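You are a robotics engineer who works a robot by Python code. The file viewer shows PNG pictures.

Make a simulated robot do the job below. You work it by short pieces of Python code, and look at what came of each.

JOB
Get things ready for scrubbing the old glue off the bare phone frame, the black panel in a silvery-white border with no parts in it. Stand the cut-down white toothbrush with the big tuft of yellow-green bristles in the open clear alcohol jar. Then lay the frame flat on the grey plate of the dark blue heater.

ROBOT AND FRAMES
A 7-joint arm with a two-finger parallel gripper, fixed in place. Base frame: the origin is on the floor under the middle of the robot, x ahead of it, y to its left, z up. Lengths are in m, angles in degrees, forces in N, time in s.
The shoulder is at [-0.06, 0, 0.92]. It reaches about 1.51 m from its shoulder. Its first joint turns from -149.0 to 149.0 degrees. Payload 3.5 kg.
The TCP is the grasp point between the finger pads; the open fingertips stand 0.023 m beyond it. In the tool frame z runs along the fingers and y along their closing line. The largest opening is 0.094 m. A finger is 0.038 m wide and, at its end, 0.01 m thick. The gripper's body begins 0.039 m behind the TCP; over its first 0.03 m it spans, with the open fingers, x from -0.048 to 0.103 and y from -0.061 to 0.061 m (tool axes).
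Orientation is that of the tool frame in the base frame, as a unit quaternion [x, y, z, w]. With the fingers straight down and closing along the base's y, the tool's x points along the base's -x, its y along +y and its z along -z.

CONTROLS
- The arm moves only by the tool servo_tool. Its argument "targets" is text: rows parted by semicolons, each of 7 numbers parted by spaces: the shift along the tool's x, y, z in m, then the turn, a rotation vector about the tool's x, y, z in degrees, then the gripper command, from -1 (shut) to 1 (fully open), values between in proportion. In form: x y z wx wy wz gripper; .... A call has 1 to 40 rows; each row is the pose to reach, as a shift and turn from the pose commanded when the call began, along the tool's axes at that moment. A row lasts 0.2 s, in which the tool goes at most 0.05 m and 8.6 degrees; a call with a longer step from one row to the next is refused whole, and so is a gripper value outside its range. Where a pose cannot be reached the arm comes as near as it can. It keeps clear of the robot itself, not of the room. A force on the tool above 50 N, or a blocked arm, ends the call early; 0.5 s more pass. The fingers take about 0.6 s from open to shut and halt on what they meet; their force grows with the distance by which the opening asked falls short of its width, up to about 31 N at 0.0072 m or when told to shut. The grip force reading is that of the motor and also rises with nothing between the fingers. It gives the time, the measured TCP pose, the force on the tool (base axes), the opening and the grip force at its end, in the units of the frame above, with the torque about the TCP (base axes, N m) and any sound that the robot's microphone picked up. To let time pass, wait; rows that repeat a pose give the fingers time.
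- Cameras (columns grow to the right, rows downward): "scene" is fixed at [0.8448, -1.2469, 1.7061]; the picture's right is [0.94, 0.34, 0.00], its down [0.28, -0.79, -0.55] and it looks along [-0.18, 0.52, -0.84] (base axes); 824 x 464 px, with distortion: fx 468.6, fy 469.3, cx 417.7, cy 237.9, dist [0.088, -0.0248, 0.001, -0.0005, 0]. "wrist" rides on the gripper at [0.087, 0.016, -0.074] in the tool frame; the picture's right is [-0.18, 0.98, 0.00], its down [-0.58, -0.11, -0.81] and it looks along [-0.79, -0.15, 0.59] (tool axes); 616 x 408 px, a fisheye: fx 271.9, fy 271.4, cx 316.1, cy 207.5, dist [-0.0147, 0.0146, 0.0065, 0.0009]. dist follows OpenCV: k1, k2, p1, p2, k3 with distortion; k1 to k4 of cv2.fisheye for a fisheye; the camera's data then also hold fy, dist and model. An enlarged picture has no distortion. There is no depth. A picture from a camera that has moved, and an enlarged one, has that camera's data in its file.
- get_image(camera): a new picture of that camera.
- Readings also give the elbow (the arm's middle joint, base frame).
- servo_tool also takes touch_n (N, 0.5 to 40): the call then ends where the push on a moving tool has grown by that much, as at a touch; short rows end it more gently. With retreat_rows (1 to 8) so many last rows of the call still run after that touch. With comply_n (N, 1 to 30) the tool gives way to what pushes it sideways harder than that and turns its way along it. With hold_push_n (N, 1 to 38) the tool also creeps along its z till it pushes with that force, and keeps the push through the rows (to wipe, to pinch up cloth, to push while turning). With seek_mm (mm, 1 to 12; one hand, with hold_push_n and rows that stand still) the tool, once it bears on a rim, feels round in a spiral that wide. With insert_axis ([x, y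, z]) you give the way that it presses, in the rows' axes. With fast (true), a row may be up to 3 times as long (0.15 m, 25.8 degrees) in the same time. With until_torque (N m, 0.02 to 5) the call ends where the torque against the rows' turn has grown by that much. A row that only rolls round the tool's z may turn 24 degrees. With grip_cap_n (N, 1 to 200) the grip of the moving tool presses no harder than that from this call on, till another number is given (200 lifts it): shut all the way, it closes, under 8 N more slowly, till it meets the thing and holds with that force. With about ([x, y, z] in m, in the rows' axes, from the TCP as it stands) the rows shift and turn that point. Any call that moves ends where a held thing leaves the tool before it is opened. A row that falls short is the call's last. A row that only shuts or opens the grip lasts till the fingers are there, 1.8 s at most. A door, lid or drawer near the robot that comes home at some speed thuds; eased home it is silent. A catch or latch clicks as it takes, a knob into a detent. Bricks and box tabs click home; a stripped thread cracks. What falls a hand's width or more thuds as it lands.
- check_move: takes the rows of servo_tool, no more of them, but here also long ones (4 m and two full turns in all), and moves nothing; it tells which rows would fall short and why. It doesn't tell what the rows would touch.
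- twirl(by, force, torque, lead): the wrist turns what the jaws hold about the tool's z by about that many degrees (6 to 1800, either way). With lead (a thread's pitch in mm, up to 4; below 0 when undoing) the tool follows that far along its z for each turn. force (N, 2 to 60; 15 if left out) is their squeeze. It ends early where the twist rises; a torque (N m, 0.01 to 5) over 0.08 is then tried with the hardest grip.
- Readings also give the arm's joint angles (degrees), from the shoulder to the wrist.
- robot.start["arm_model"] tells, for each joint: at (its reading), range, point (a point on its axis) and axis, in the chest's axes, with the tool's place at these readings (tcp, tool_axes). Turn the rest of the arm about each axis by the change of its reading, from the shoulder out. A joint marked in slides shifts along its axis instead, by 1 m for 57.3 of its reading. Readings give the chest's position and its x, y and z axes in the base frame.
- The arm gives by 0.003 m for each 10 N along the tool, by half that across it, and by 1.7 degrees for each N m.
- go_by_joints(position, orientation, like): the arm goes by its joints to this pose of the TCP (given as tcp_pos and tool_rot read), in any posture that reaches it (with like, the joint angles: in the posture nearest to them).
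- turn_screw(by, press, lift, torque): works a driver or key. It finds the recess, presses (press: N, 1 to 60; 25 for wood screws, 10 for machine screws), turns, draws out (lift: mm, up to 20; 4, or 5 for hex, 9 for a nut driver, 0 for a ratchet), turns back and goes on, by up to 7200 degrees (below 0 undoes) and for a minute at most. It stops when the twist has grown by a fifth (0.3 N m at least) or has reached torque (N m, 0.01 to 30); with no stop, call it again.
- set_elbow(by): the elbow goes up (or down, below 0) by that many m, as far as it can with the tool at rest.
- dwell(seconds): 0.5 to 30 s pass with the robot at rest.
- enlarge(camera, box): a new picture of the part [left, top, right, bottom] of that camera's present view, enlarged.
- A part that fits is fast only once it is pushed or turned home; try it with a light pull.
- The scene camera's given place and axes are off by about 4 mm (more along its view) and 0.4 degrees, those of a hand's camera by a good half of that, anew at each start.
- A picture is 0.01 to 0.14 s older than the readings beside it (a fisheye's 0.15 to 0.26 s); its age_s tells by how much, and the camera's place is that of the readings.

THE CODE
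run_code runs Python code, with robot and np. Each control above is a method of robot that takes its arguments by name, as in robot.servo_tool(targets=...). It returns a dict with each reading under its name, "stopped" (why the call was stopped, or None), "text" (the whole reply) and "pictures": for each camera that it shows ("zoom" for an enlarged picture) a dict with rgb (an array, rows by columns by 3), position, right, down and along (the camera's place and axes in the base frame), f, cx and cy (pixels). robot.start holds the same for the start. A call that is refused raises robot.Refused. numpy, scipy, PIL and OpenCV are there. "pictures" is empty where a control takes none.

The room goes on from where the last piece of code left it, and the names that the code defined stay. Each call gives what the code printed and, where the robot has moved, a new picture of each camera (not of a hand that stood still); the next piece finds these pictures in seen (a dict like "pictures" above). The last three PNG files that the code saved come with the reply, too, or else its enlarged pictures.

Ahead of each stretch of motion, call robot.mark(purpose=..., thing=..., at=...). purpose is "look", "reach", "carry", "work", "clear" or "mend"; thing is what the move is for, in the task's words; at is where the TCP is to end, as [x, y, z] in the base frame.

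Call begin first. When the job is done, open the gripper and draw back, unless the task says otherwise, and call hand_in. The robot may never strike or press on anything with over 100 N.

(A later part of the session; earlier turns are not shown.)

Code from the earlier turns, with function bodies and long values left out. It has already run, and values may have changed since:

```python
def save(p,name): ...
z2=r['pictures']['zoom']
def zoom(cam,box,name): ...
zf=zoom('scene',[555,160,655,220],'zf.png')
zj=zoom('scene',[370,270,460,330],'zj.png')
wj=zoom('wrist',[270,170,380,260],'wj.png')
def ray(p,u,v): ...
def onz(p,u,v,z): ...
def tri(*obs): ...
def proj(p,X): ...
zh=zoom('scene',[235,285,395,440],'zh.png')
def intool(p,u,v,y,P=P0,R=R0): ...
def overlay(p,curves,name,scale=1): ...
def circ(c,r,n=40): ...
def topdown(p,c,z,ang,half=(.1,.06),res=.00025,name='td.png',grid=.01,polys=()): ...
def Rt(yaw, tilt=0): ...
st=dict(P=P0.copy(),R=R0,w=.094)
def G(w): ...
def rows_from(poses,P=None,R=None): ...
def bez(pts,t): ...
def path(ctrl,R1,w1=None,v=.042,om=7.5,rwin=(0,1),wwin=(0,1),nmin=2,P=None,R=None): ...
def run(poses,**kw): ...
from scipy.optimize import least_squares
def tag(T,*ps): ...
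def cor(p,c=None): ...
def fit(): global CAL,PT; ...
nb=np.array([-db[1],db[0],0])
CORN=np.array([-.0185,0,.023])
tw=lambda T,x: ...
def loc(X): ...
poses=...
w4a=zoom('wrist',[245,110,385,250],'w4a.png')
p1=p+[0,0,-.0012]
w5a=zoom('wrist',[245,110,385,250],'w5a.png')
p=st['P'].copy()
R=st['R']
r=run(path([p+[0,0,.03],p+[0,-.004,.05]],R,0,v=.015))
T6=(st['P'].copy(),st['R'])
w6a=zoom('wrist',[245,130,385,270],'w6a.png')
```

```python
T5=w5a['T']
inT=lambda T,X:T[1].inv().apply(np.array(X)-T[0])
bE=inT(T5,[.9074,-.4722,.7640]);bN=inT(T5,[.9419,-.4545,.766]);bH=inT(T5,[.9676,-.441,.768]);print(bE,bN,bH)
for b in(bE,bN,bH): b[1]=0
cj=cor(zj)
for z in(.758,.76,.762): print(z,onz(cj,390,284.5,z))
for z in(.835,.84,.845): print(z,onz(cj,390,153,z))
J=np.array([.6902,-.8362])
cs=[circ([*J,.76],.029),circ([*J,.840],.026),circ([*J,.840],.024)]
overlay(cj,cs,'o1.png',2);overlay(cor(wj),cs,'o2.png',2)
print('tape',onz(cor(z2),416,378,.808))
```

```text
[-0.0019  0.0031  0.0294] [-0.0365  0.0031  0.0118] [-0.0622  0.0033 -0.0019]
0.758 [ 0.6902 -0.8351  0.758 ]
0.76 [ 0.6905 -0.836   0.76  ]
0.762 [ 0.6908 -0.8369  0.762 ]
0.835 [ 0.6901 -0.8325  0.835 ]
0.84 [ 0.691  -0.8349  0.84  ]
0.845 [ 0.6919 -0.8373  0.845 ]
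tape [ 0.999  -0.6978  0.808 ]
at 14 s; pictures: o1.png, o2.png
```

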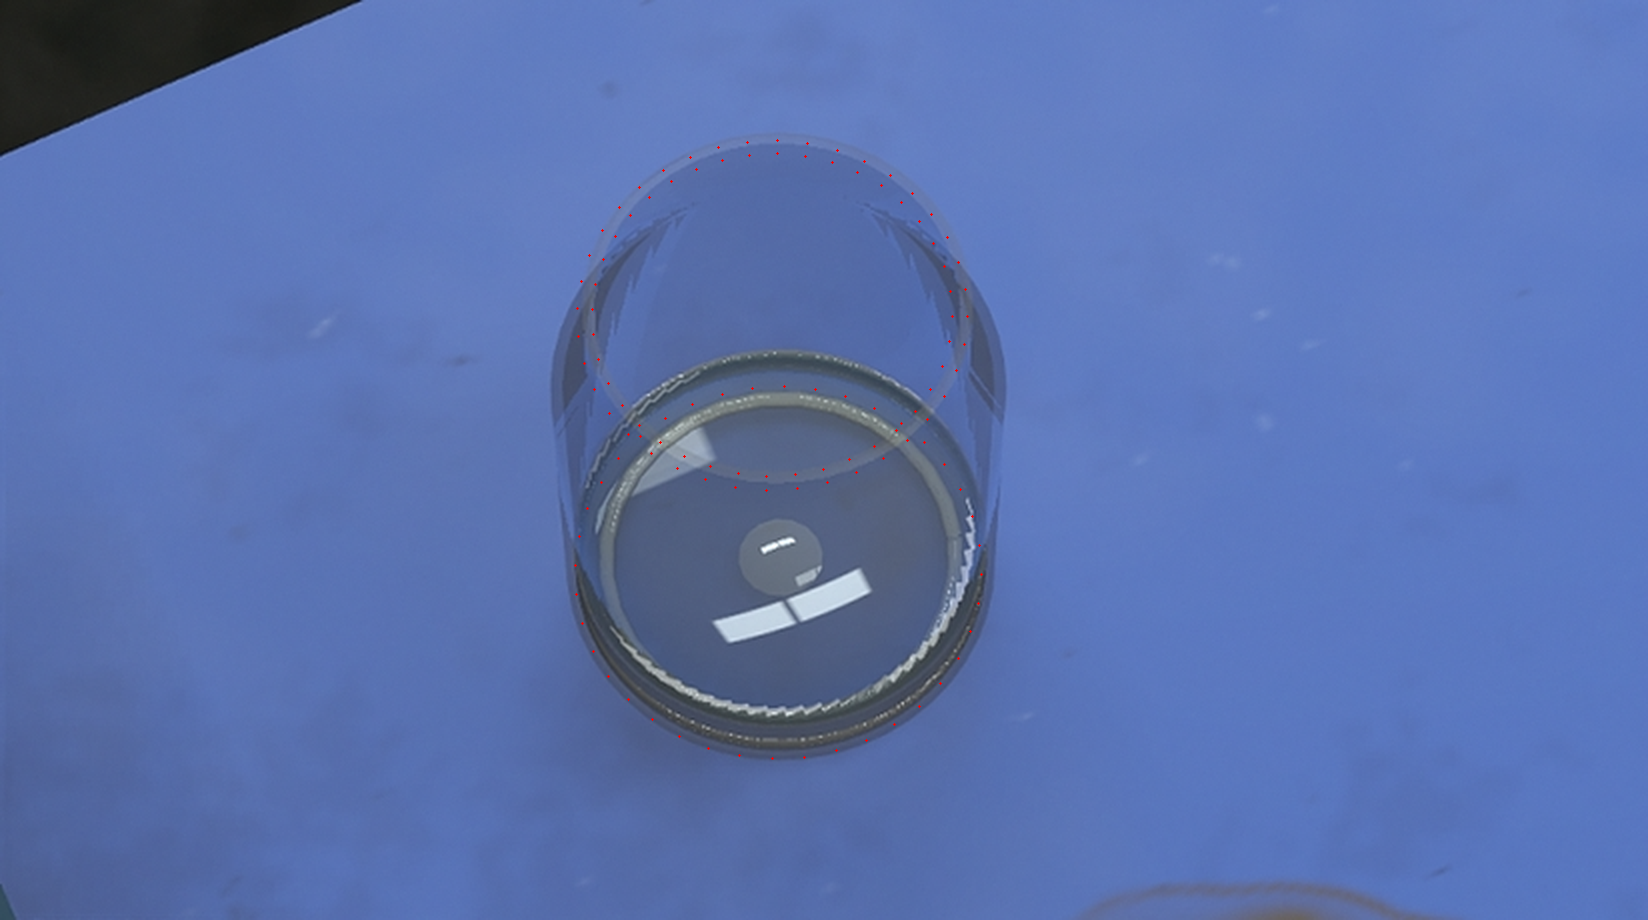

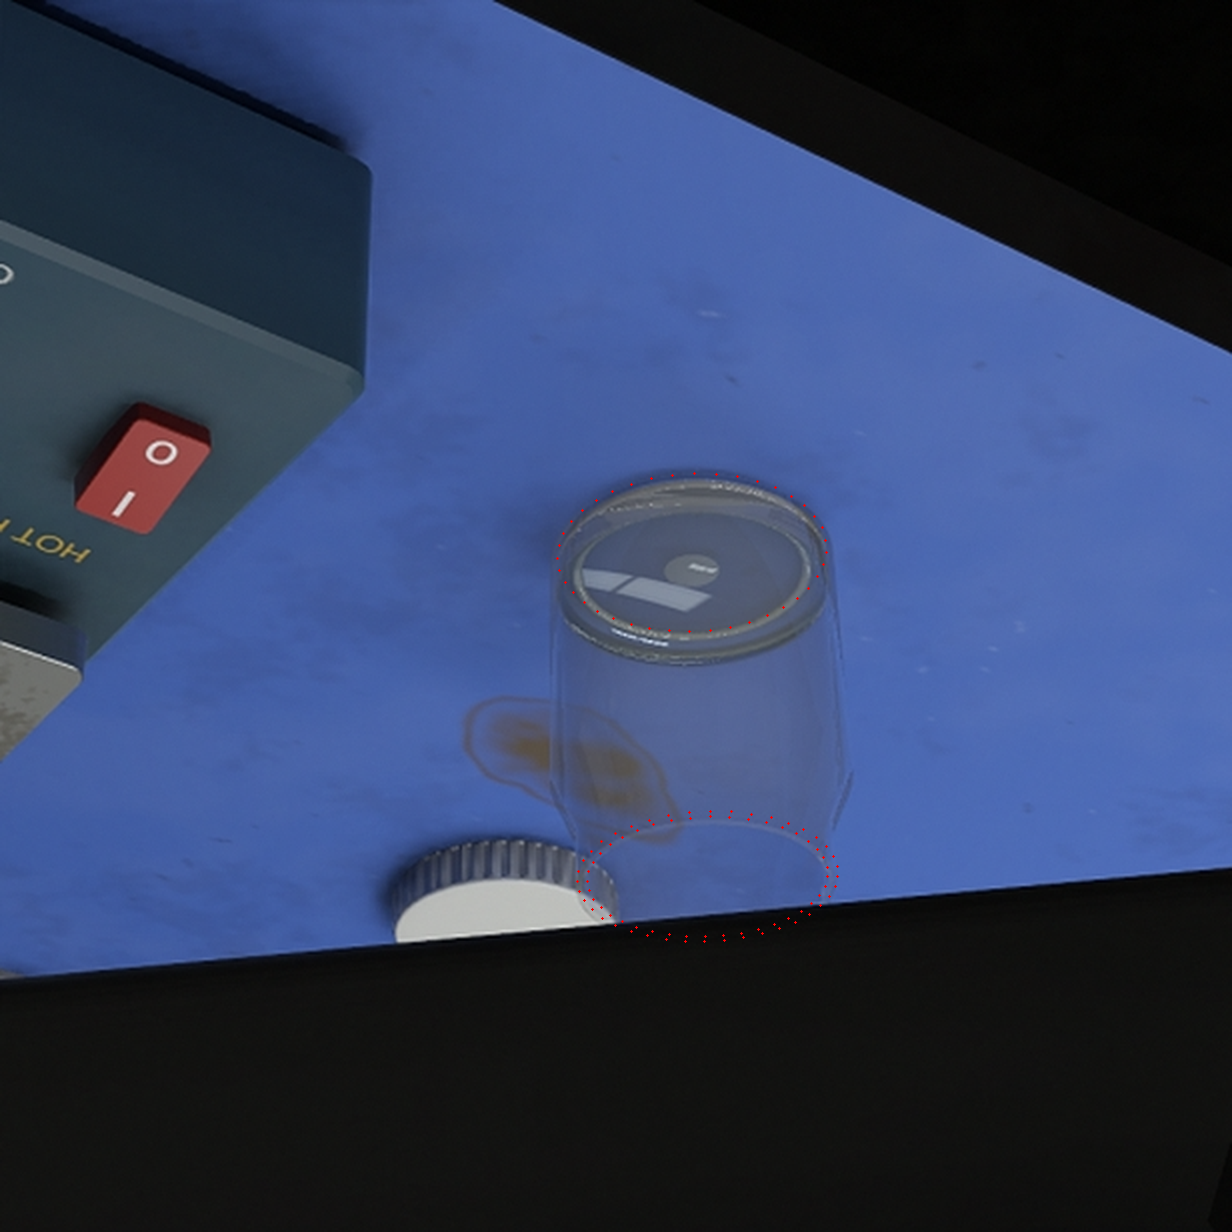

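```python
J=np.array([.6908,-.836,.842]); yj=55.; hj=-np.array([np.cos(np.radians(yj)),np.sin(np.radians(yj)),0])
Rj=Rt(yj,95)
Pj=J+.0165*hj-Rj.apply(bE); Pj[2]=.848-Rj.apply([-.019,0,.023])[2]
print(Pj,[((Pj+Rj.apply(b)-J)@hj,(Pj+Rj.apply(b))[2]) for b in(bE,bH,CORN,[-.019,0,-.016],[-.025,0,-.039],[-.05,0,-.049],[0,0,-.172])])
robot.mark(purpose='carry',thing='cut-down white toothbrush',at=Pj.tolist())
pl=path([[.90,-.51,.93],Pj+[.03,.045,.13],Pj+[0,0,.058]],Rj,0,v=.035,om=6,rwin=(0,.85))
print(len(pl),robot.check_move(targets=rows_from(pl+[(Pj,Rj,0)]))['text'])
for p,R,w in pl: print(p,p+R.apply(bH),p+R.apply([0,0,-.172]))
```

```text
[ 0.6982 -0.8254  0.8649] [(np.float64(0.016500000000000025), np.float64(0.8655714837072854)), (np.float64(-0.009364707930626109), np.float64(0.8027666656125794)), (np.float64(0.01158139340641447), np.float64(0.8484980973490459)), (np.float64(-0.027226621947789877), np.float64(0.8446009260328413)), (np.float64(-0.04961616554741405), np.float64(0.8366191757610947)), (np.float64(-0.05739921895964003), np.float64(0.8108427508813245)), (np.float64(-0.18428895396230763), np.float64(0.8499323294279498))]
17 every row is in reach
[ 0.9165 -0.4752  0.8456] [ 0.9667 -0.4487  0.8202] [ 0.9825 -0.4401  1.0005]
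[ 0.9126 -0.4825  0.8569] [ 0.961  -0.456   0.8281] [ 0.985  -0.4395  1.0069]
[ 0.904  -0.4975  0.8731] [ 0.9493 -0.4714  0.8393] [ 0.9852 -0.443   1.0146]
[ 0.8925 -0.5167  0.8883] [ 0.9345 -0.4916  0.8498] [ 0.9815 -0.451   1.0201]
[ 0.8787 -0.5396  0.9024] [ 0.917  -0.5157  0.8595] [ 0.9743 -0.463   1.0232]
[ 0.863  -0.5653  0.9151] [ 0.8974 -0.543   0.8682] [ 0.964  -0.4784  1.0238]
[ 0.8464 -0.592   0.9259] [ 0.8769 -0.5716  0.8756] [ 0.9517 -0.4958  1.0222]
[ 0.8295 -0.6192  0.935 ] [ 0.8559 -0.601   0.8816] [ 0.9376 -0.5146  1.0183]
[ 0.8122 -0.6467  0.9423] [ 0.8346 -0.6309  0.8864] [ 0.9222 -0.5345  1.0123]
[ 0.7948 -0.6744  0.948 ] [ 0.813  -0.6613  0.8899] [ 0.9055 -0.5553  1.0041]
[ 0.7771 -0.7024  0.9519] [ 0.791  -0.6923  0.892 ] [ 0.8874 -0.577   0.9932]
[ 0.7595 -0.7302  0.9537] [ 0.7688 -0.7235  0.8925] [ 0.868  -0.5993  0.9794]
[ 0.7428 -0.7563  0.953 ] [ 0.7477 -0.7532  0.891 ] [ 0.8483 -0.6208  0.9629]
[ 0.7279 -0.7797  0.9496] [ 0.7283 -0.7804  0.8874] [ 0.8291 -0.6408  0.9436]
[ 0.7129 -0.8029  0.9419] [ 0.7109 -0.8058  0.8797] [ 0.8112 -0.6626  0.9269]
[ 0.7025 -0.819   0.9309] [ 0.7004 -0.8219  0.8687] [ 0.8007 -0.6786  0.9159]
[ 0.6982 -0.8254  0.9229] [ 0.6962 -0.8283  0.8608] [ 0.7965 -0.685   0.9079]
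at 14 s; pictures: scene, wrist
```

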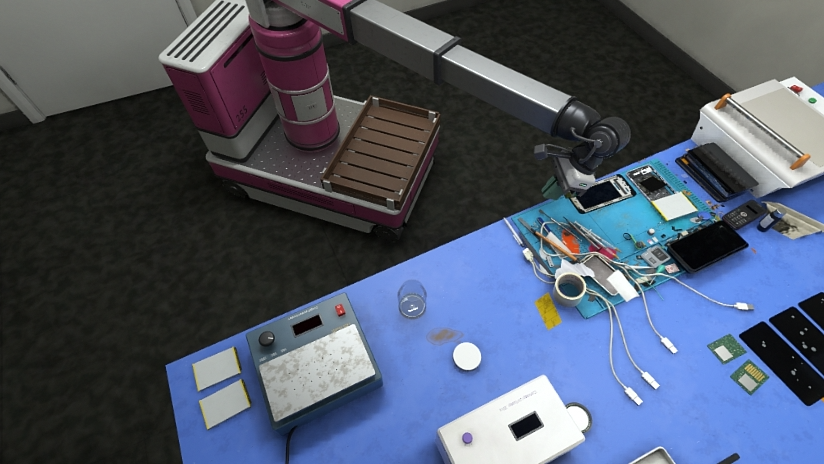

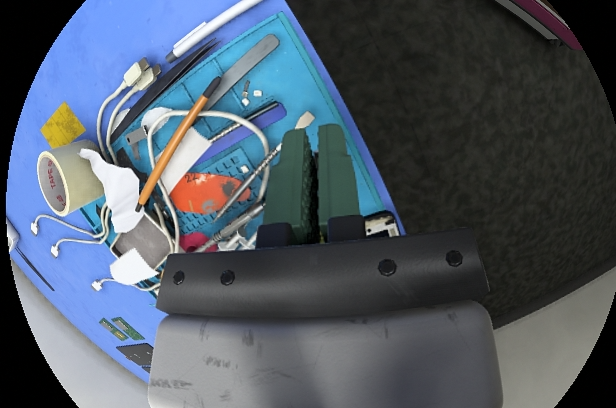

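```python
r=run(pl); T7=(st['P'].copy(),st['R'])
w7a=zoom('wrist',[235,110,395,270],'w7a.png'); tag(T7,w7a)
s7g=zoom('scene',[360,215,500,330],'s7g.png')
```

```text
time_s: 18.1
tcp_pos: [0.6954, -0.8264, 0.9221]
tool_rot: [0.311, -0.602, 0.339, 0.653]
force: [-0.3, 0.4, -0.3]
ft_torque: [0.0, 0.03, 0.0]
grip_width: 0.0048
gripper_force: 15.8
joint angles: [38.7, 89.5, 15.5, 16.3, -94.8, -86.5, -89.1]
elbow: [0.7179, -0.6213, 0.9135]
joints allow a turn about the tool's z of: [260.0, -80.0]
chest position: [-0.0602, -0.0015, 0.9189]
chest axes: [[1.0, -0.0001, 0.0002], [0.0001, 1.0, 0.001], [-0.0002, -0.001, 1.0]]
miss [-0.0028 -0.001  -0.0008] [ 0.1691 -0.2582 -0.2332]
3.56 times; it has an f, cx and cy of its own 967.4 312.4 378.8 (616, 616, 3)
4.02 times; it has an f, cx and cy of its own 1882.9 362.7 91.7 (460, 824, 3)
at 18 s; pictures: scene, wrist, w7a.png, s7g.png
```

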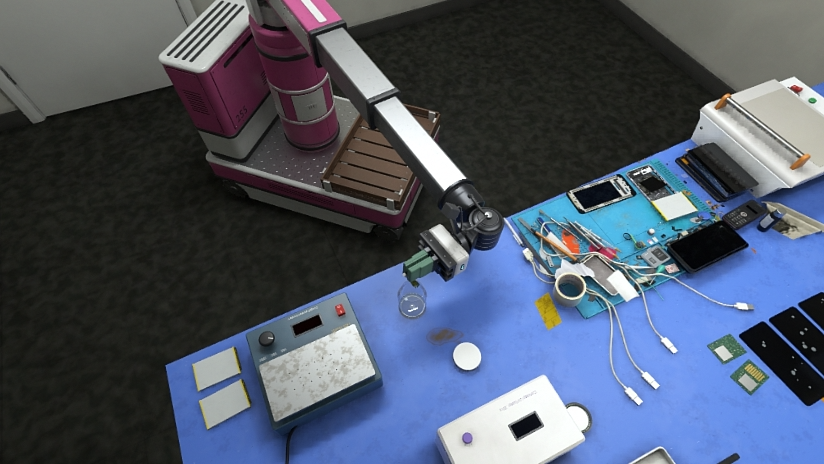

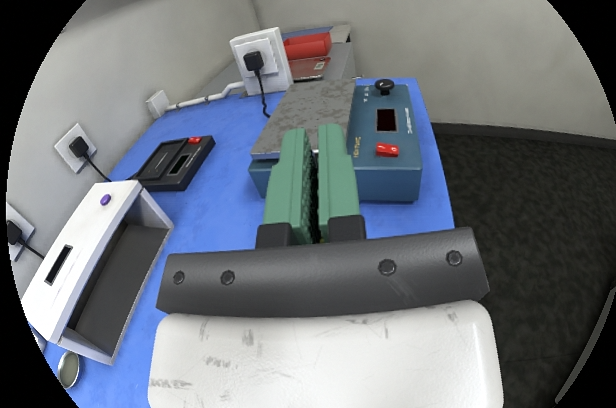

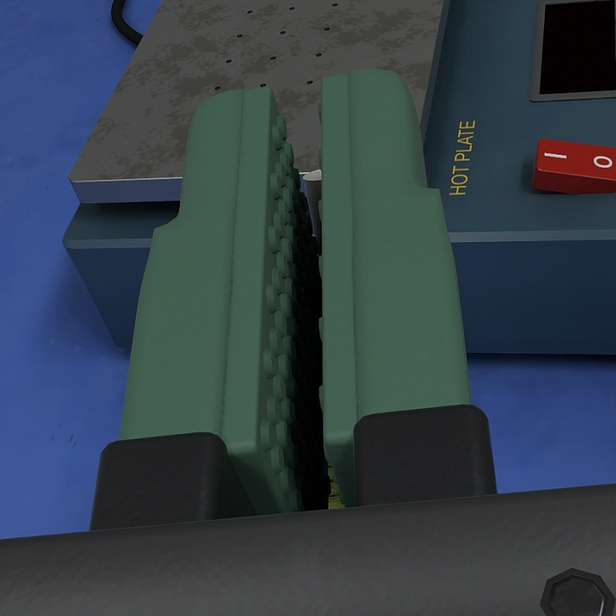

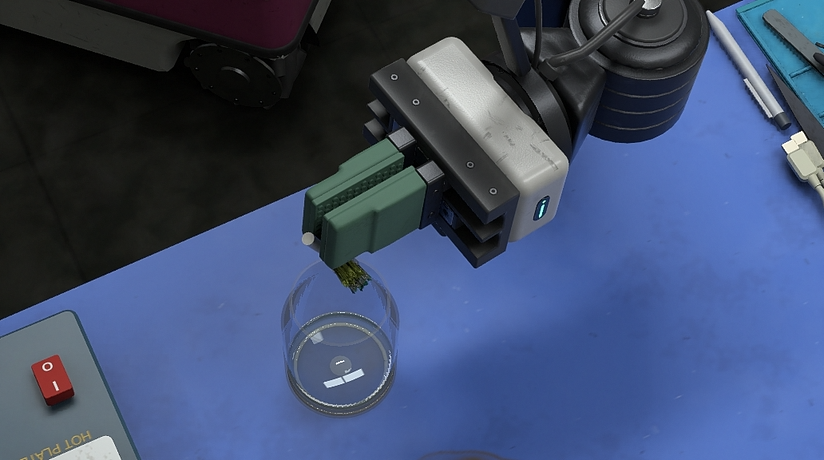

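```python
print(proj(cor(s7g),[tw(T7,[.025,y,-.0466]) for y in(-.04,-.0219,.0219,.04)]+[tw(T7,bE),tw(T7,bH)]))
print(proj(cor(w7a),[PT['swO'],PT['swI'],tw(T7,bE)]))
X,e=tri((cor(s7g),308,239),(cor(w7a),319,175));print(inT(T7,X),e)
print('sw',tri((cor(zh),481,67),(cor(w7a),603,162)),tri((cor(zh),486,82),(cor(w7a),555,156)))
for a,b in [((499,242),(217,88)),((490,220),(263,85)),((481,198),(310,82))]: print(tri((cor(zh),*a),(cor(w7a),*b)))
s7h=zoom('scene',[380,250,450,325],'s7h.png')
overlay(cor(s7h),[[tw(T7,b) for b in(bE,bN,bH,bH+[0,-.013,0],bN+[0,-.013,0])],circ(J,.0255)],'o1.png',2)
w7b=zoom('wrist',[235,60,435,220],'w7b.png'); tag(T7,w7b)
```

```text
[[487.5298 194.2977]
 [464.1143 167.3075]
 [409.1943 104.003 ]
 [387.1908  78.6403]
 [302.6875 239.5898]
 [348.9325 273.6822]]
[[595.8509 170.7857]
 [549.0217 163.3192]
 [313.8711 173.4998]]
[-0.0015 -0.0002  0.0276] [0.0012, 0.0012]
sw (array([ 0.5584, -0.9116,  0.8234]), [0.0015, 0.0015]) (array([ 0.5671, -0.9216,  0.8256]), [0.0013, 0.0013])
(array([ 0.6225, -1.0217,  0.8348]), [0.0015, 0.0015])
(array([ 0.6111, -1.0105,  0.8347]), [0.0016, 0.0016])
(array([ 0.5998, -0.9992,  0.8347]), [0.0016, 0.0016])
6.17 times; it has an f, cx and cy of its own 2890.3 428.5 -74.6 (460, 824, 3)
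2.60 times; it has an f, cx and cy of its own 706.1 243.3 521.9 (616, 616, 3)
at 18 s; pictures: s7h.png, o1.png, w7b.png
```

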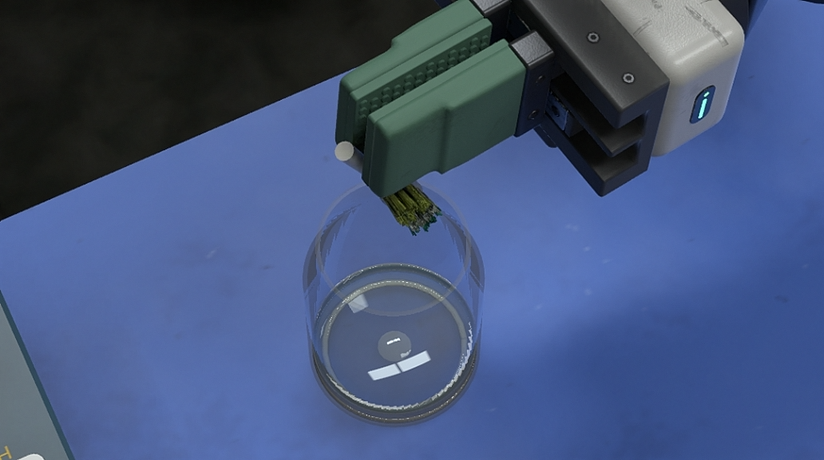

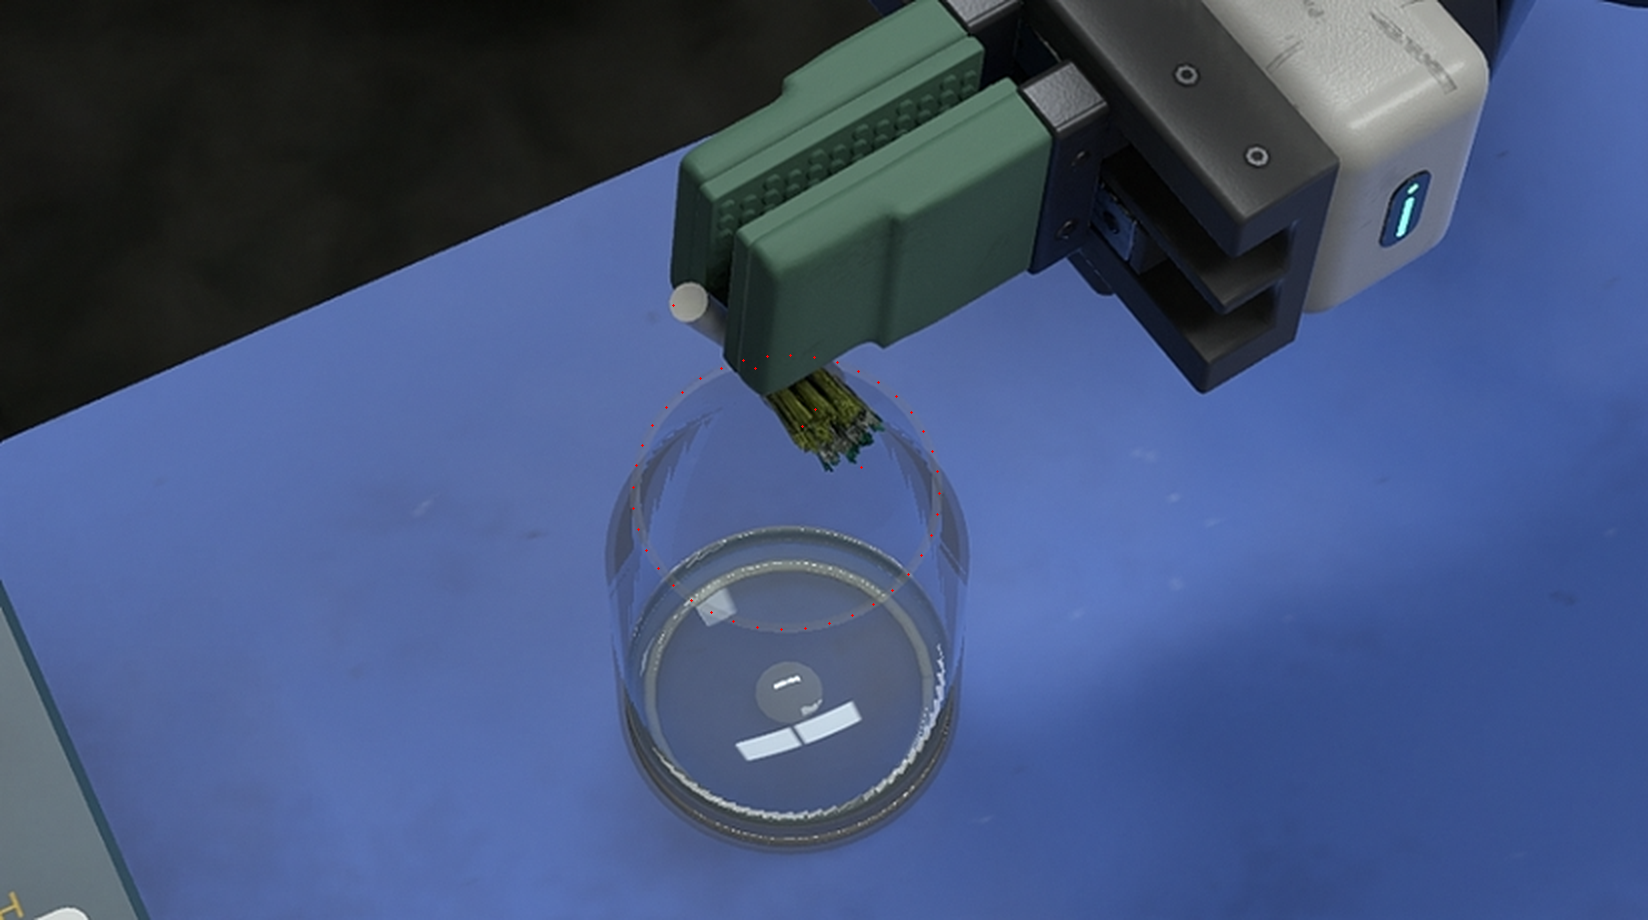

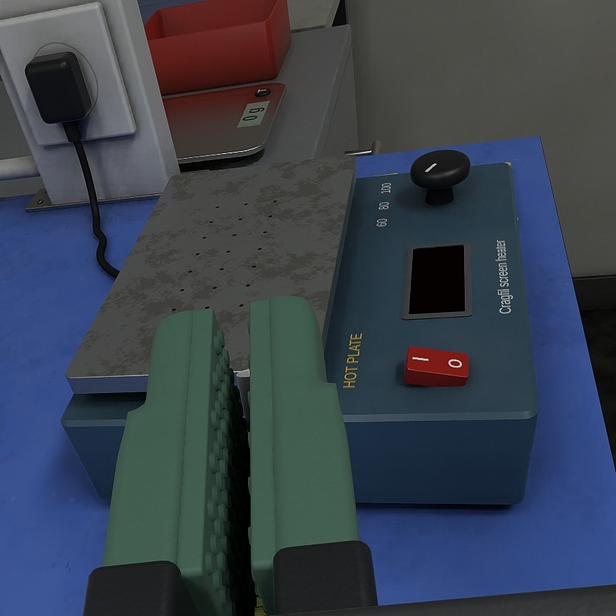

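```python
def shifted(p,d):
    q=cor(p); q['position']=q['position']+d; return q
holes=[((499,242),(217,88)),((490,220),(263,85)),((481,198),(310,82))]
def res(v):
    d=v[:3]; zp=v[3]
    o=[(proj(cor(s7g),[tw(T7,[.025,y,-.0466])+d for y in(-.04,-.0219,.0219,.04)])-np.array([(493,191),(470,165),(416,102),(394,77)])).ravel()]
    q=shifted(w7a,d)
    o.append((proj(q,[PT['swO'],PT['swI']])-np.array([(603,162),(555,156)])).ravel()/2)
    for a,b in holes: o.append((proj(q,onz(cor(zh),*a,zp))[0]-b)/2)
    o.append(d/.003)
    return np.concatenate(o)
s=least_squares(res,[0,0,0,.833],x_scale=.001);print(s.x,s.fun)
d7=s.x[:3]; print(T7[0]+d7-Pj)
```

```text
[0.003  0.0017 0.0002 0.8339] [ 1.8442  1.925   1.3649  0.9512  0.2946  0.6849  0.2308  0.3374 -1.9006
  1.0604 -1.1564  0.3695 -0.4634  0.7287 -1.1707  0.7271 -1.3992  0.6596
  1.0116  0.5657  0.0818]
[0.0002 0.0007 0.0574]
at 18 s; pictures: none, as the robot has not moved
```

```python
p=st['P'].copy();R=st['R']
r=run(path([p+[0,-.0005,-.0574]],R,0,v=.01),touch_n=2.5); T8=(st['P'].copy(),st['R'])
s8h=zoom('scene',[380,255,450,325],'s8h.png')
```

```text
time_s: 20.9
tcp_pos: [0.6953, -0.8249, 0.8663]
tool_rot: [0.312, -0.601, 0.34, 0.653]
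force: [0.1, 0.2, 0.5]
ft_torque: [0.0, -0.01, 0.03]
grip_width: 0.0048
gripper_force: 16.3
joint angles: [38.7, 86.5, 15.5, 16.4, -95.0, -86.8, -86.1]
elbow: [0.7177, -0.6214, 0.8604]
joints allow a turn about the tool's z of: [250.0, -80.0]
chest position: [-0.0602, -0.0015, 0.9189]
chest axes: [[1.0, 0.0, 0.0002], [0.0, 1.0, 0.001], [-0.0002, -0.001, 1.0]]
miss [-0.0001  0.002   0.0016] [-0.033   0.078   0.1794]
6.61 times; it has an f, cx and cy of its own 3097.0 429.7 -112.8 (460, 824, 3)
at 21 s; pictures: scene, wrist, s8h.png
```

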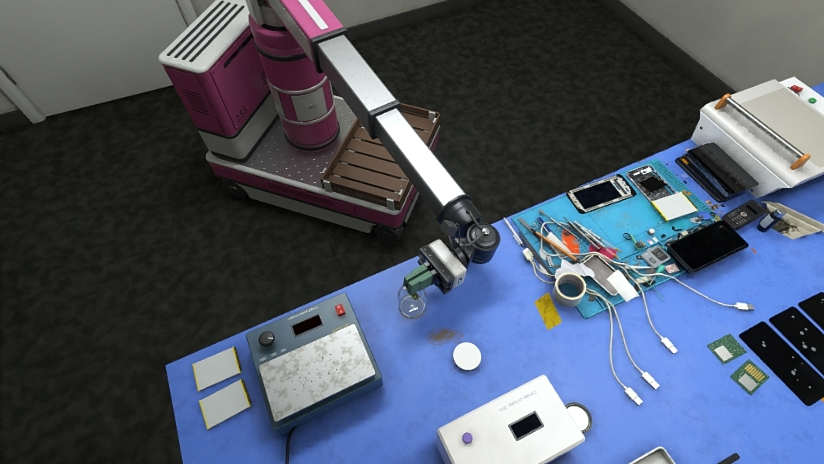

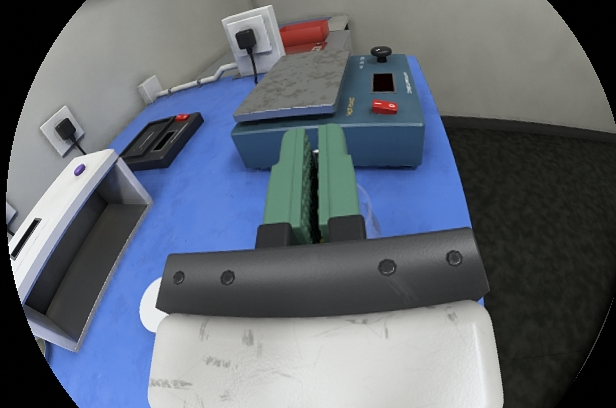

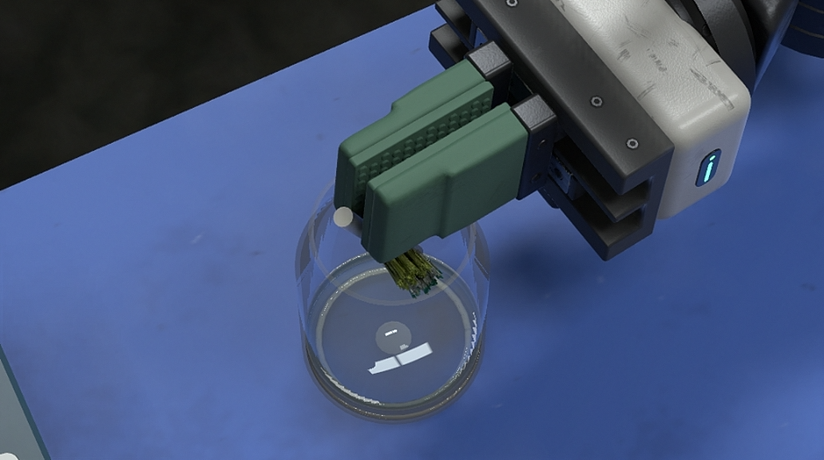

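```python
w8a=zoom('wrist',[245,120,395,260],'w8a.png'); tag(T8,w8a)
print(proj(cor(s8h),[tw(T8,[.025,y,-.0466])+d7 for y in(-.04,-.0219)]+[tw(T8,bE)+d7]))
overlay(shifted(w8a,d7),[circ(J,.0255,60),[tw(T8,bE)+d7]],'o1.png',2)
nj=np.cross([0,0,1],hj)
for b in (bE,bH,[-.019,0,-.012]):
    X=tw(T8,b)+d7-J;print(X@hj,X@nj,X[2])
```

```text
3.85 times; it has an f, cx and cy of its own 1046.2 291.1 382.6 (616, 616, 3)
[[637.4335 143.4961]
 [600.714  100.6731]
 [348.8453 213.8536]]
0.01464105171242806 -0.0011964862480462013 0.02508325152867119
-0.01145900716857631 -0.001096178449203119 -0.03762404594936819
-0.02517783517519451 -0.0011342397173209203 0.004610570690445348
at 21 s; pictures: w8a.png, o1.png
```

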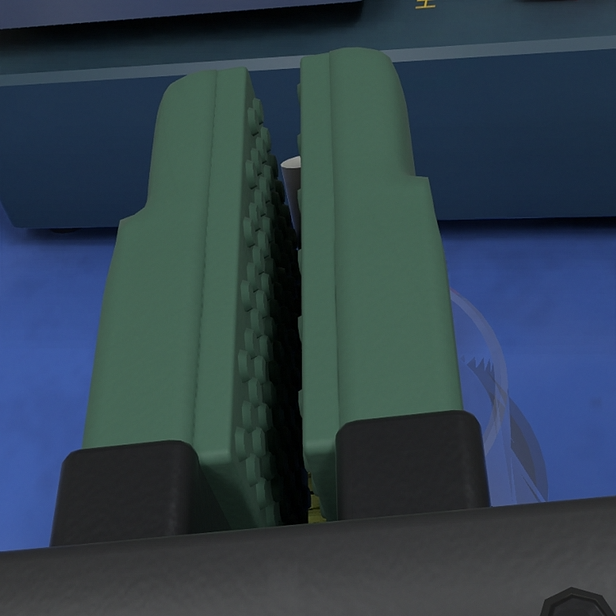

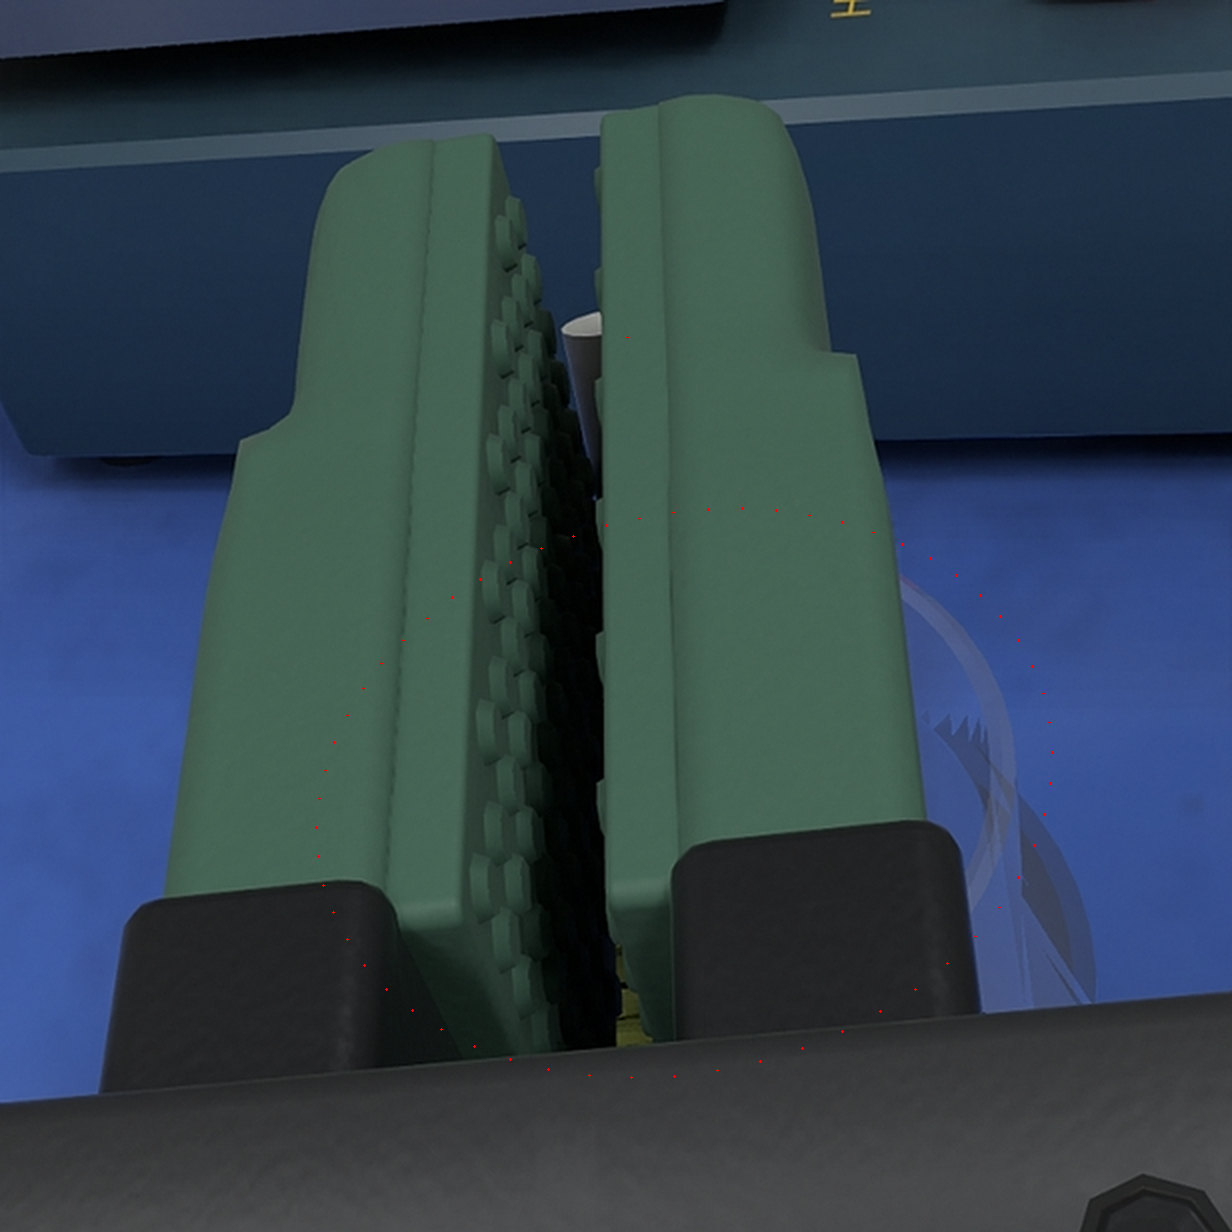

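```python
robot.mark(purpose='clear',thing='cut-down white toothbrush',at=st['P'].tolist())
p=st['P'].copy();R=st['R']
r=run([(p,R,.012),(p,R,.016),(p,R,.016)])
s9h=zoom('scene',[380,255,450,325],'s9h.png')
w9a=zoom('wrist',[245,120,395,260],'w9a.png')
```

```text
time_s: 22.2
tcp_pos: [0.6955, -0.8247, 0.8661]
tool_rot: [0.311, -0.6, 0.341, 0.654]
force: [-0.3, -0.7, 0.3]
mean force: [-0.08, 0.0, -0.29]
ft_torque: [-0.01, 0.04, -0.04]
grip_width: 0.0157
gripper_force: 0.0
joint angles: [38.7, 86.5, 15.5, 16.4, -95.3, -86.8, -86.1]
elbow: [0.7147, -0.6204, 0.8613]
joints allow a turn about the tool's z of: [250.0, -80.0]
chest position: [-0.0602, -0.0015, 0.9189]
chest axes: [[1.0, 0.0, 0.0002], [0.0, 1.0, 0.001], [-0.0002, -0.001, 1.0]]
miss [ 0.0002  0.0002 -0.0002] [-0.2183  0.0689  0.0027]
6.61 times; it has an f, cx and cy of its own 3097.0 429.7 -112.8 (460, 824, 3)
3.85 times; it has an f, cx and cy of its own 1046.2 291.1 382.6 (616, 616, 3)
at 22 s; pictures: scene, wrist, s9h.png, w9a.png
```

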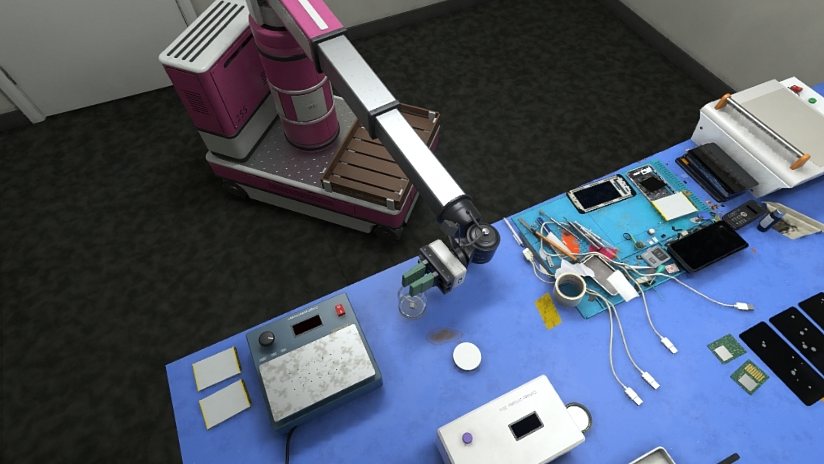

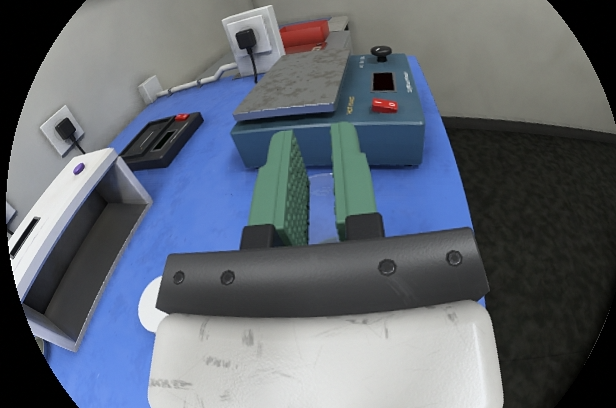

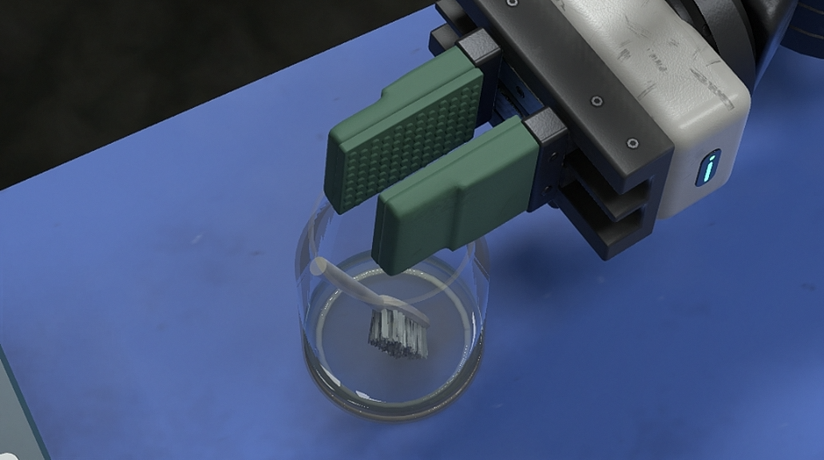

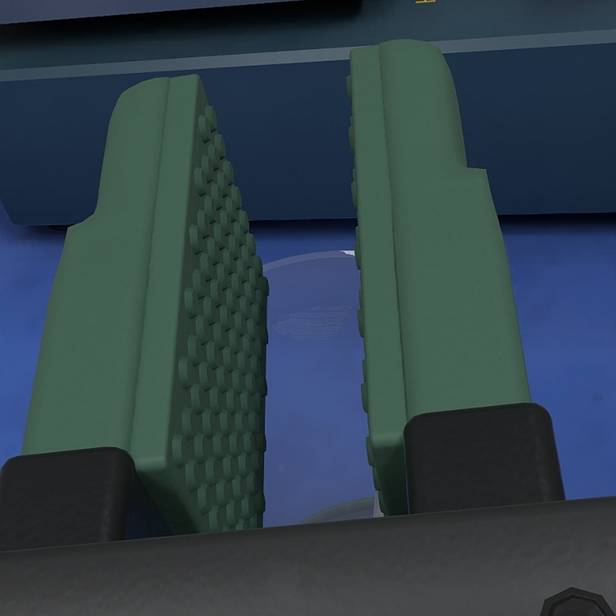

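```python
H=onz(cor(s9h),428,322,.765)
for z in(.81,.815,.82,.825):
    e=onz(cor(s9h),318,265,z);print(z,np.linalg.norm(e-H),np.linalg.norm((e-J)[:2]),np.degrees(np.arccos((e-H)[2]/np.linalg.norm(e-H))))
zf2=zoom('scene',[557,162,647,222],'zf2.png')
c=[onz(cor(zf),*q,.766) for q in [(116,245),(530,104),(657,267),(236,416)]]
print(np.array(c),np.mean(c,0),[np.linalg.norm(c[i]-c[(i+1)%4]) for i in range(4)],np.degrees(np.arctan2(*(c[1]-c[0])[[1,0]])))
F=np.mean(c,0)
topdown(cor(zf2),F,.766,41.3,half=(.11,.065),res=.0002,name='td.png');
zf3=zoom('scene',[560,183,605,218],'zf3.png')
```

```text
0.81 0.05713204978685996 0.024123079295516225 38.0336565713518
0.815 0.06114165461397213 0.02366455558981749 35.13751087481695
0.82 0.06538383623722256 0.023465138480414403 32.73437660110622
0.825 0.06981621193772461 0.02353141629018851 30.750802796563697
7.73 times; it has an f, cx and cy of its own 3623.8 -992.7 580.9 (460, 824, 3)
[[ 0.9503 -0.4089  0.766 ]
 [ 1.0732 -0.3006  0.766 ]
 [ 1.1205 -0.3591  0.766 ]
 [ 0.9985 -0.4665  0.766 ]] [ 1.0357 -0.3838  0.766 ] [np.float64(0.16381451330797656), np.float64(0.0752777218977201), np.float64(0.16252397202864963), np.float64(0.07511024435847563)] 41.394728467636696
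13.23 times; it has an f, cx and cy of its own 6201.3 -1745.7 720.0 (460, 824, 3)
at 22 s; pictures: zf2.png, td.png, zf3.png
```

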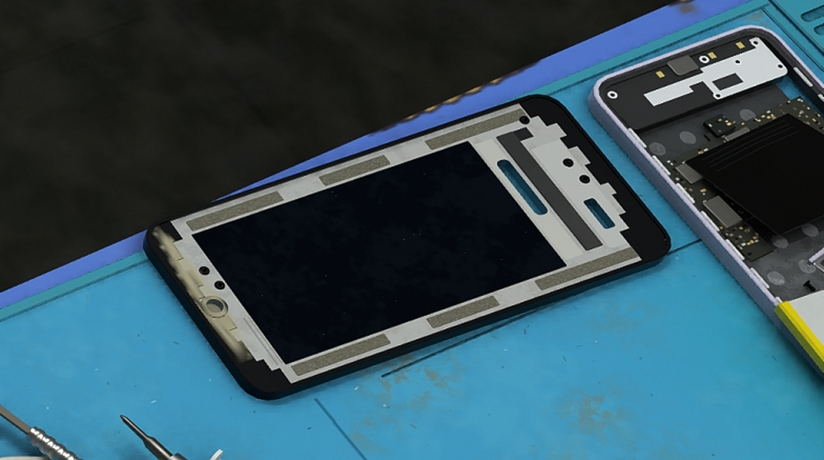

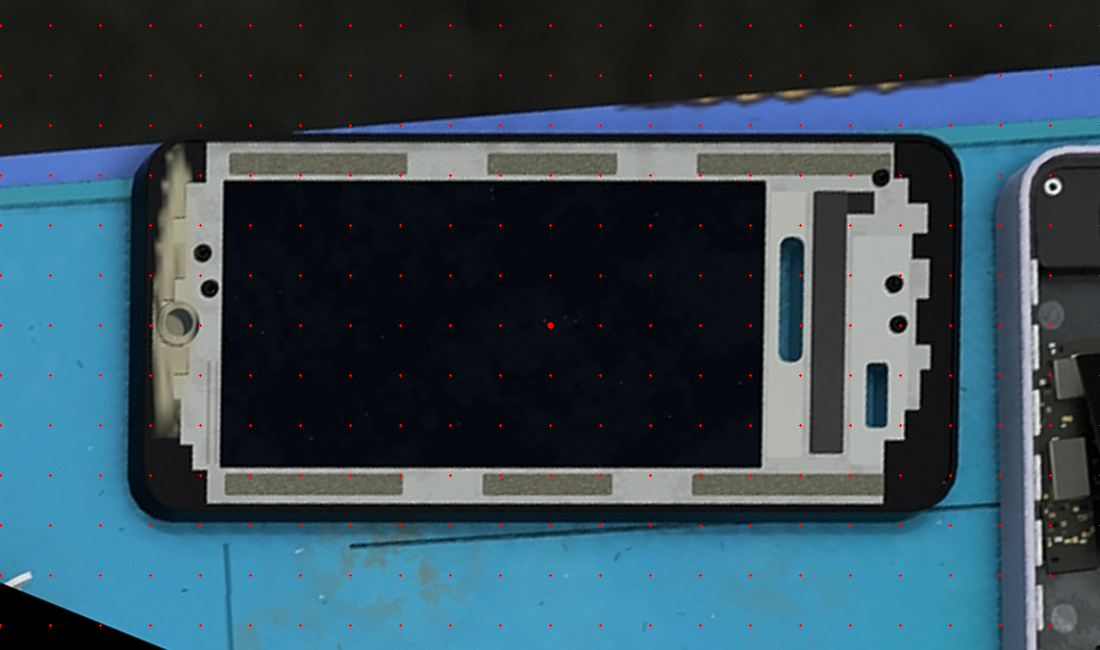

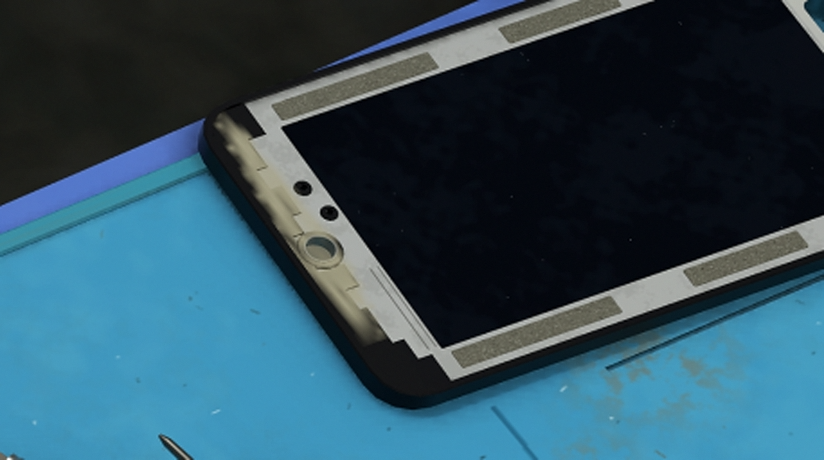

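```python
yf=41.2; df=np.array([np.cos(np.radians(yf)),np.sin(np.radians(yf)),0]); nf=np.array([-df[1],df[0],0])
Rf=Rt(yf,0); Pf=F-.006*df+.001*nf; Pf[2]=.7612+.023
p=st['P'].copy()
pl=path([p+[0,.003,.10],[.90,-.57,.97],Pf+[-.02,-.02,.13],Pf+[0,0,.045]],Rf,.092,v=.042,om=7.5,rwin=(.08,.85),wwin=(.15,.8))
print(len(pl),robot.check_move(targets=rows_from(pl))['text'])
for q,R,w in pl[:8]: print(q,q+R.apply(CORN),q+R.apply([-.05,0,-.049]))
robot.mark(purpose='reach',thing='bare phone frame',at=Pf.tolist())
r=run(pl); T10=(st['P'].copy(),st['R'])
w10=zoom('wrist',[170,40,470,290],'w10.png'); tag(T10,w10)
s10=zoom('scene',[550,140,665,222],'s10.png')
```

```text
18 every row is in reach
[ 0.697  -0.8225  0.8795] [ 0.6829 -0.8426  0.8631] [ 0.7226 -0.7862  0.8254]
[ 0.7053 -0.8116  0.8986] [ 0.6915 -0.8313  0.8815] [ 0.7321 -0.7742  0.8459]
[ 0.72   -0.7927  0.9143] [ 0.7076 -0.8104  0.8942] [ 0.7516 -0.751   0.8678]
[ 0.7398 -0.7674  0.9263] [ 0.729  -0.783   0.9037] [ 0.7757 -0.7221  0.8868]
[ 0.7634 -0.7372  0.935 ] [ 0.7544 -0.7504  0.9102] [ 0.803  -0.689   0.9032]
[ 0.7885 -0.705   0.9403] [ 0.7814 -0.7158  0.9137] [ 0.8309 -0.6548  0.9162]
[ 0.8136 -0.6726  0.9427] [ 0.8085 -0.6809  0.9149] [ 0.8583 -0.6212  0.9263]
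[ 0.8387 -0.64    0.9428] [ 0.8356 -0.6459  0.9141] [ 0.8849 -0.5881  0.9341]
time_s: 27.0
tcp_pos: [1.0324, -0.3889, 0.8275]
tool_rot: [-0.352, 0.936, 0.0, 0.0]
force: [0.6, -0.2, 0.6]
ft_torque: [0.03, 0.02, -0.02]
grip_width: 0.0917
gripper_force: 0.0
joint angles: [19.6, 94.0, 17.5, 18.2, 0.0, -94.0, -60.8]
elbow: [0.9402, -0.3565, 0.9926]
joints allow a turn about the tool's z of: [230.0, -110.0]
chest position: [-0.06, -0.001, 0.9189]
chest axes: [[1.0, 0.0, 0.0], [0.0, 1.0, 0.0005], [0.0, -0.0005, 1.0]]
miss [ 0.0019 -0.0019 -0.0017] [-0.      0.      0.0194]
1.56 times; it has an f, cx and cy of its own 423.8 297.6 406.0 (616, 616, 3)
5.66 times; it has an f, cx and cy of its own 2652.4 -644.6 548.4 (460, 824, 3)
at 27 s; pictures: scene, wrist, w10.png, s10.png
```

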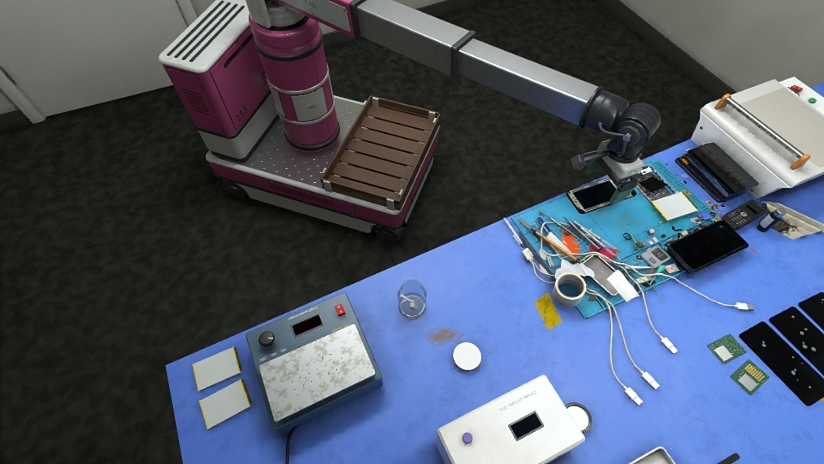

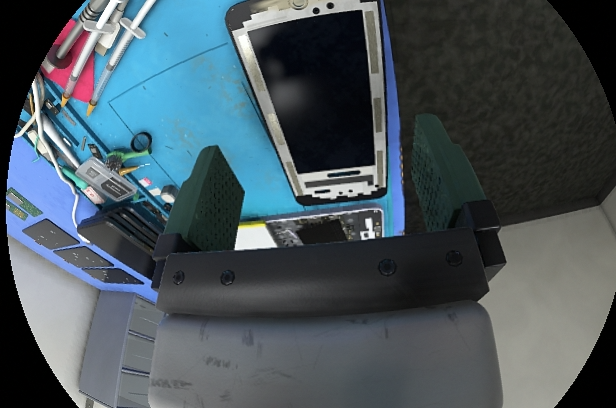

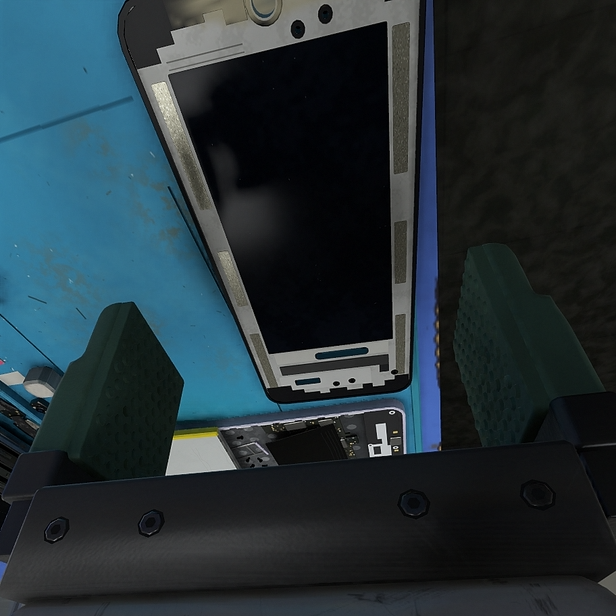

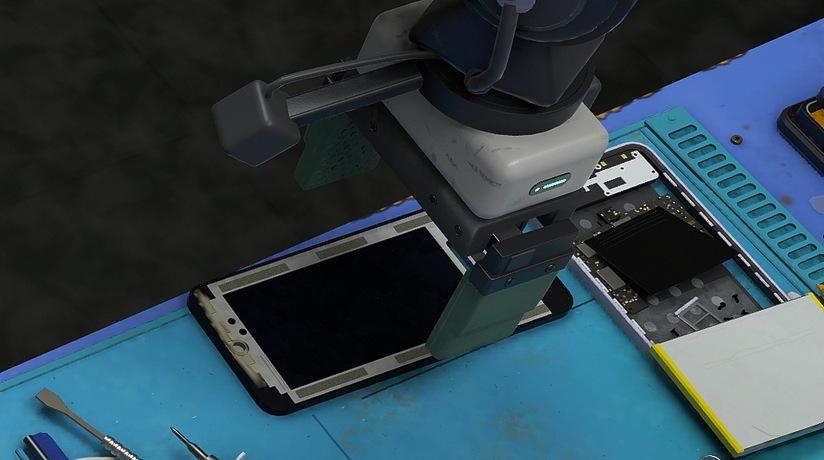

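```python
pairs=[((193,235),(387,22)),((287,364),(169,74)),((567,266),(269,354)),((469,141),(392,340))]
for a,b in pairs:
    X,e=tri((cor(zf2),*a),(cor(w10),*b));print(X,e,inT(T10,X))
print('mat line',tri((cor(zf2),316,399),(cor(w10),131,99)),tri((cor(zf2),382,376),(cor(w10),169,187)))
def locf(X): d=X-F; return (d@df,d@nf)
polys=[[locf(tw(T10,[x,sg*y,.023])) for x,y in [(-.019,.046),(-.019,.056),(.019,.056),(.019,.046)]] for sg in(1,-1)]
topdown(cor(w10),F,.766,yf,half=(.11,.065),res=.0002,name='td.png',polys=polys);
w10b=zoom('wrist',[340,60,440,200],'w10b.png'); tag(T10,w10b)
```

```text
[ 0.9678 -0.4044  0.7652] [0.0005, 0.0005] [0.0588 0.0309 0.0623]
[ 1.0052 -0.4469  0.7637] [0.0006, 0.0006] [ 0.0587 -0.0257  0.0638]
[ 1.0871 -0.3748  0.763 ] [0.0001, 0.0001] [-0.0504 -0.0255  0.0645]
[ 1.0498 -0.3322  0.7645] [0.0, 0.0] [-0.0505  0.0312  0.063 ]
mat line (array([ 1.0171, -0.4548,  0.7602]), [0.0002, 0.0002]) (array([ 1.036 , -0.4383,  0.76  ]), [0.0001, 0.0001])
3.58 times; it has an f, cx and cy of its own 973.8 -4.5 642.9 (616, 616, 3)
at 27 s; pictures: td.png, w10b.png
```

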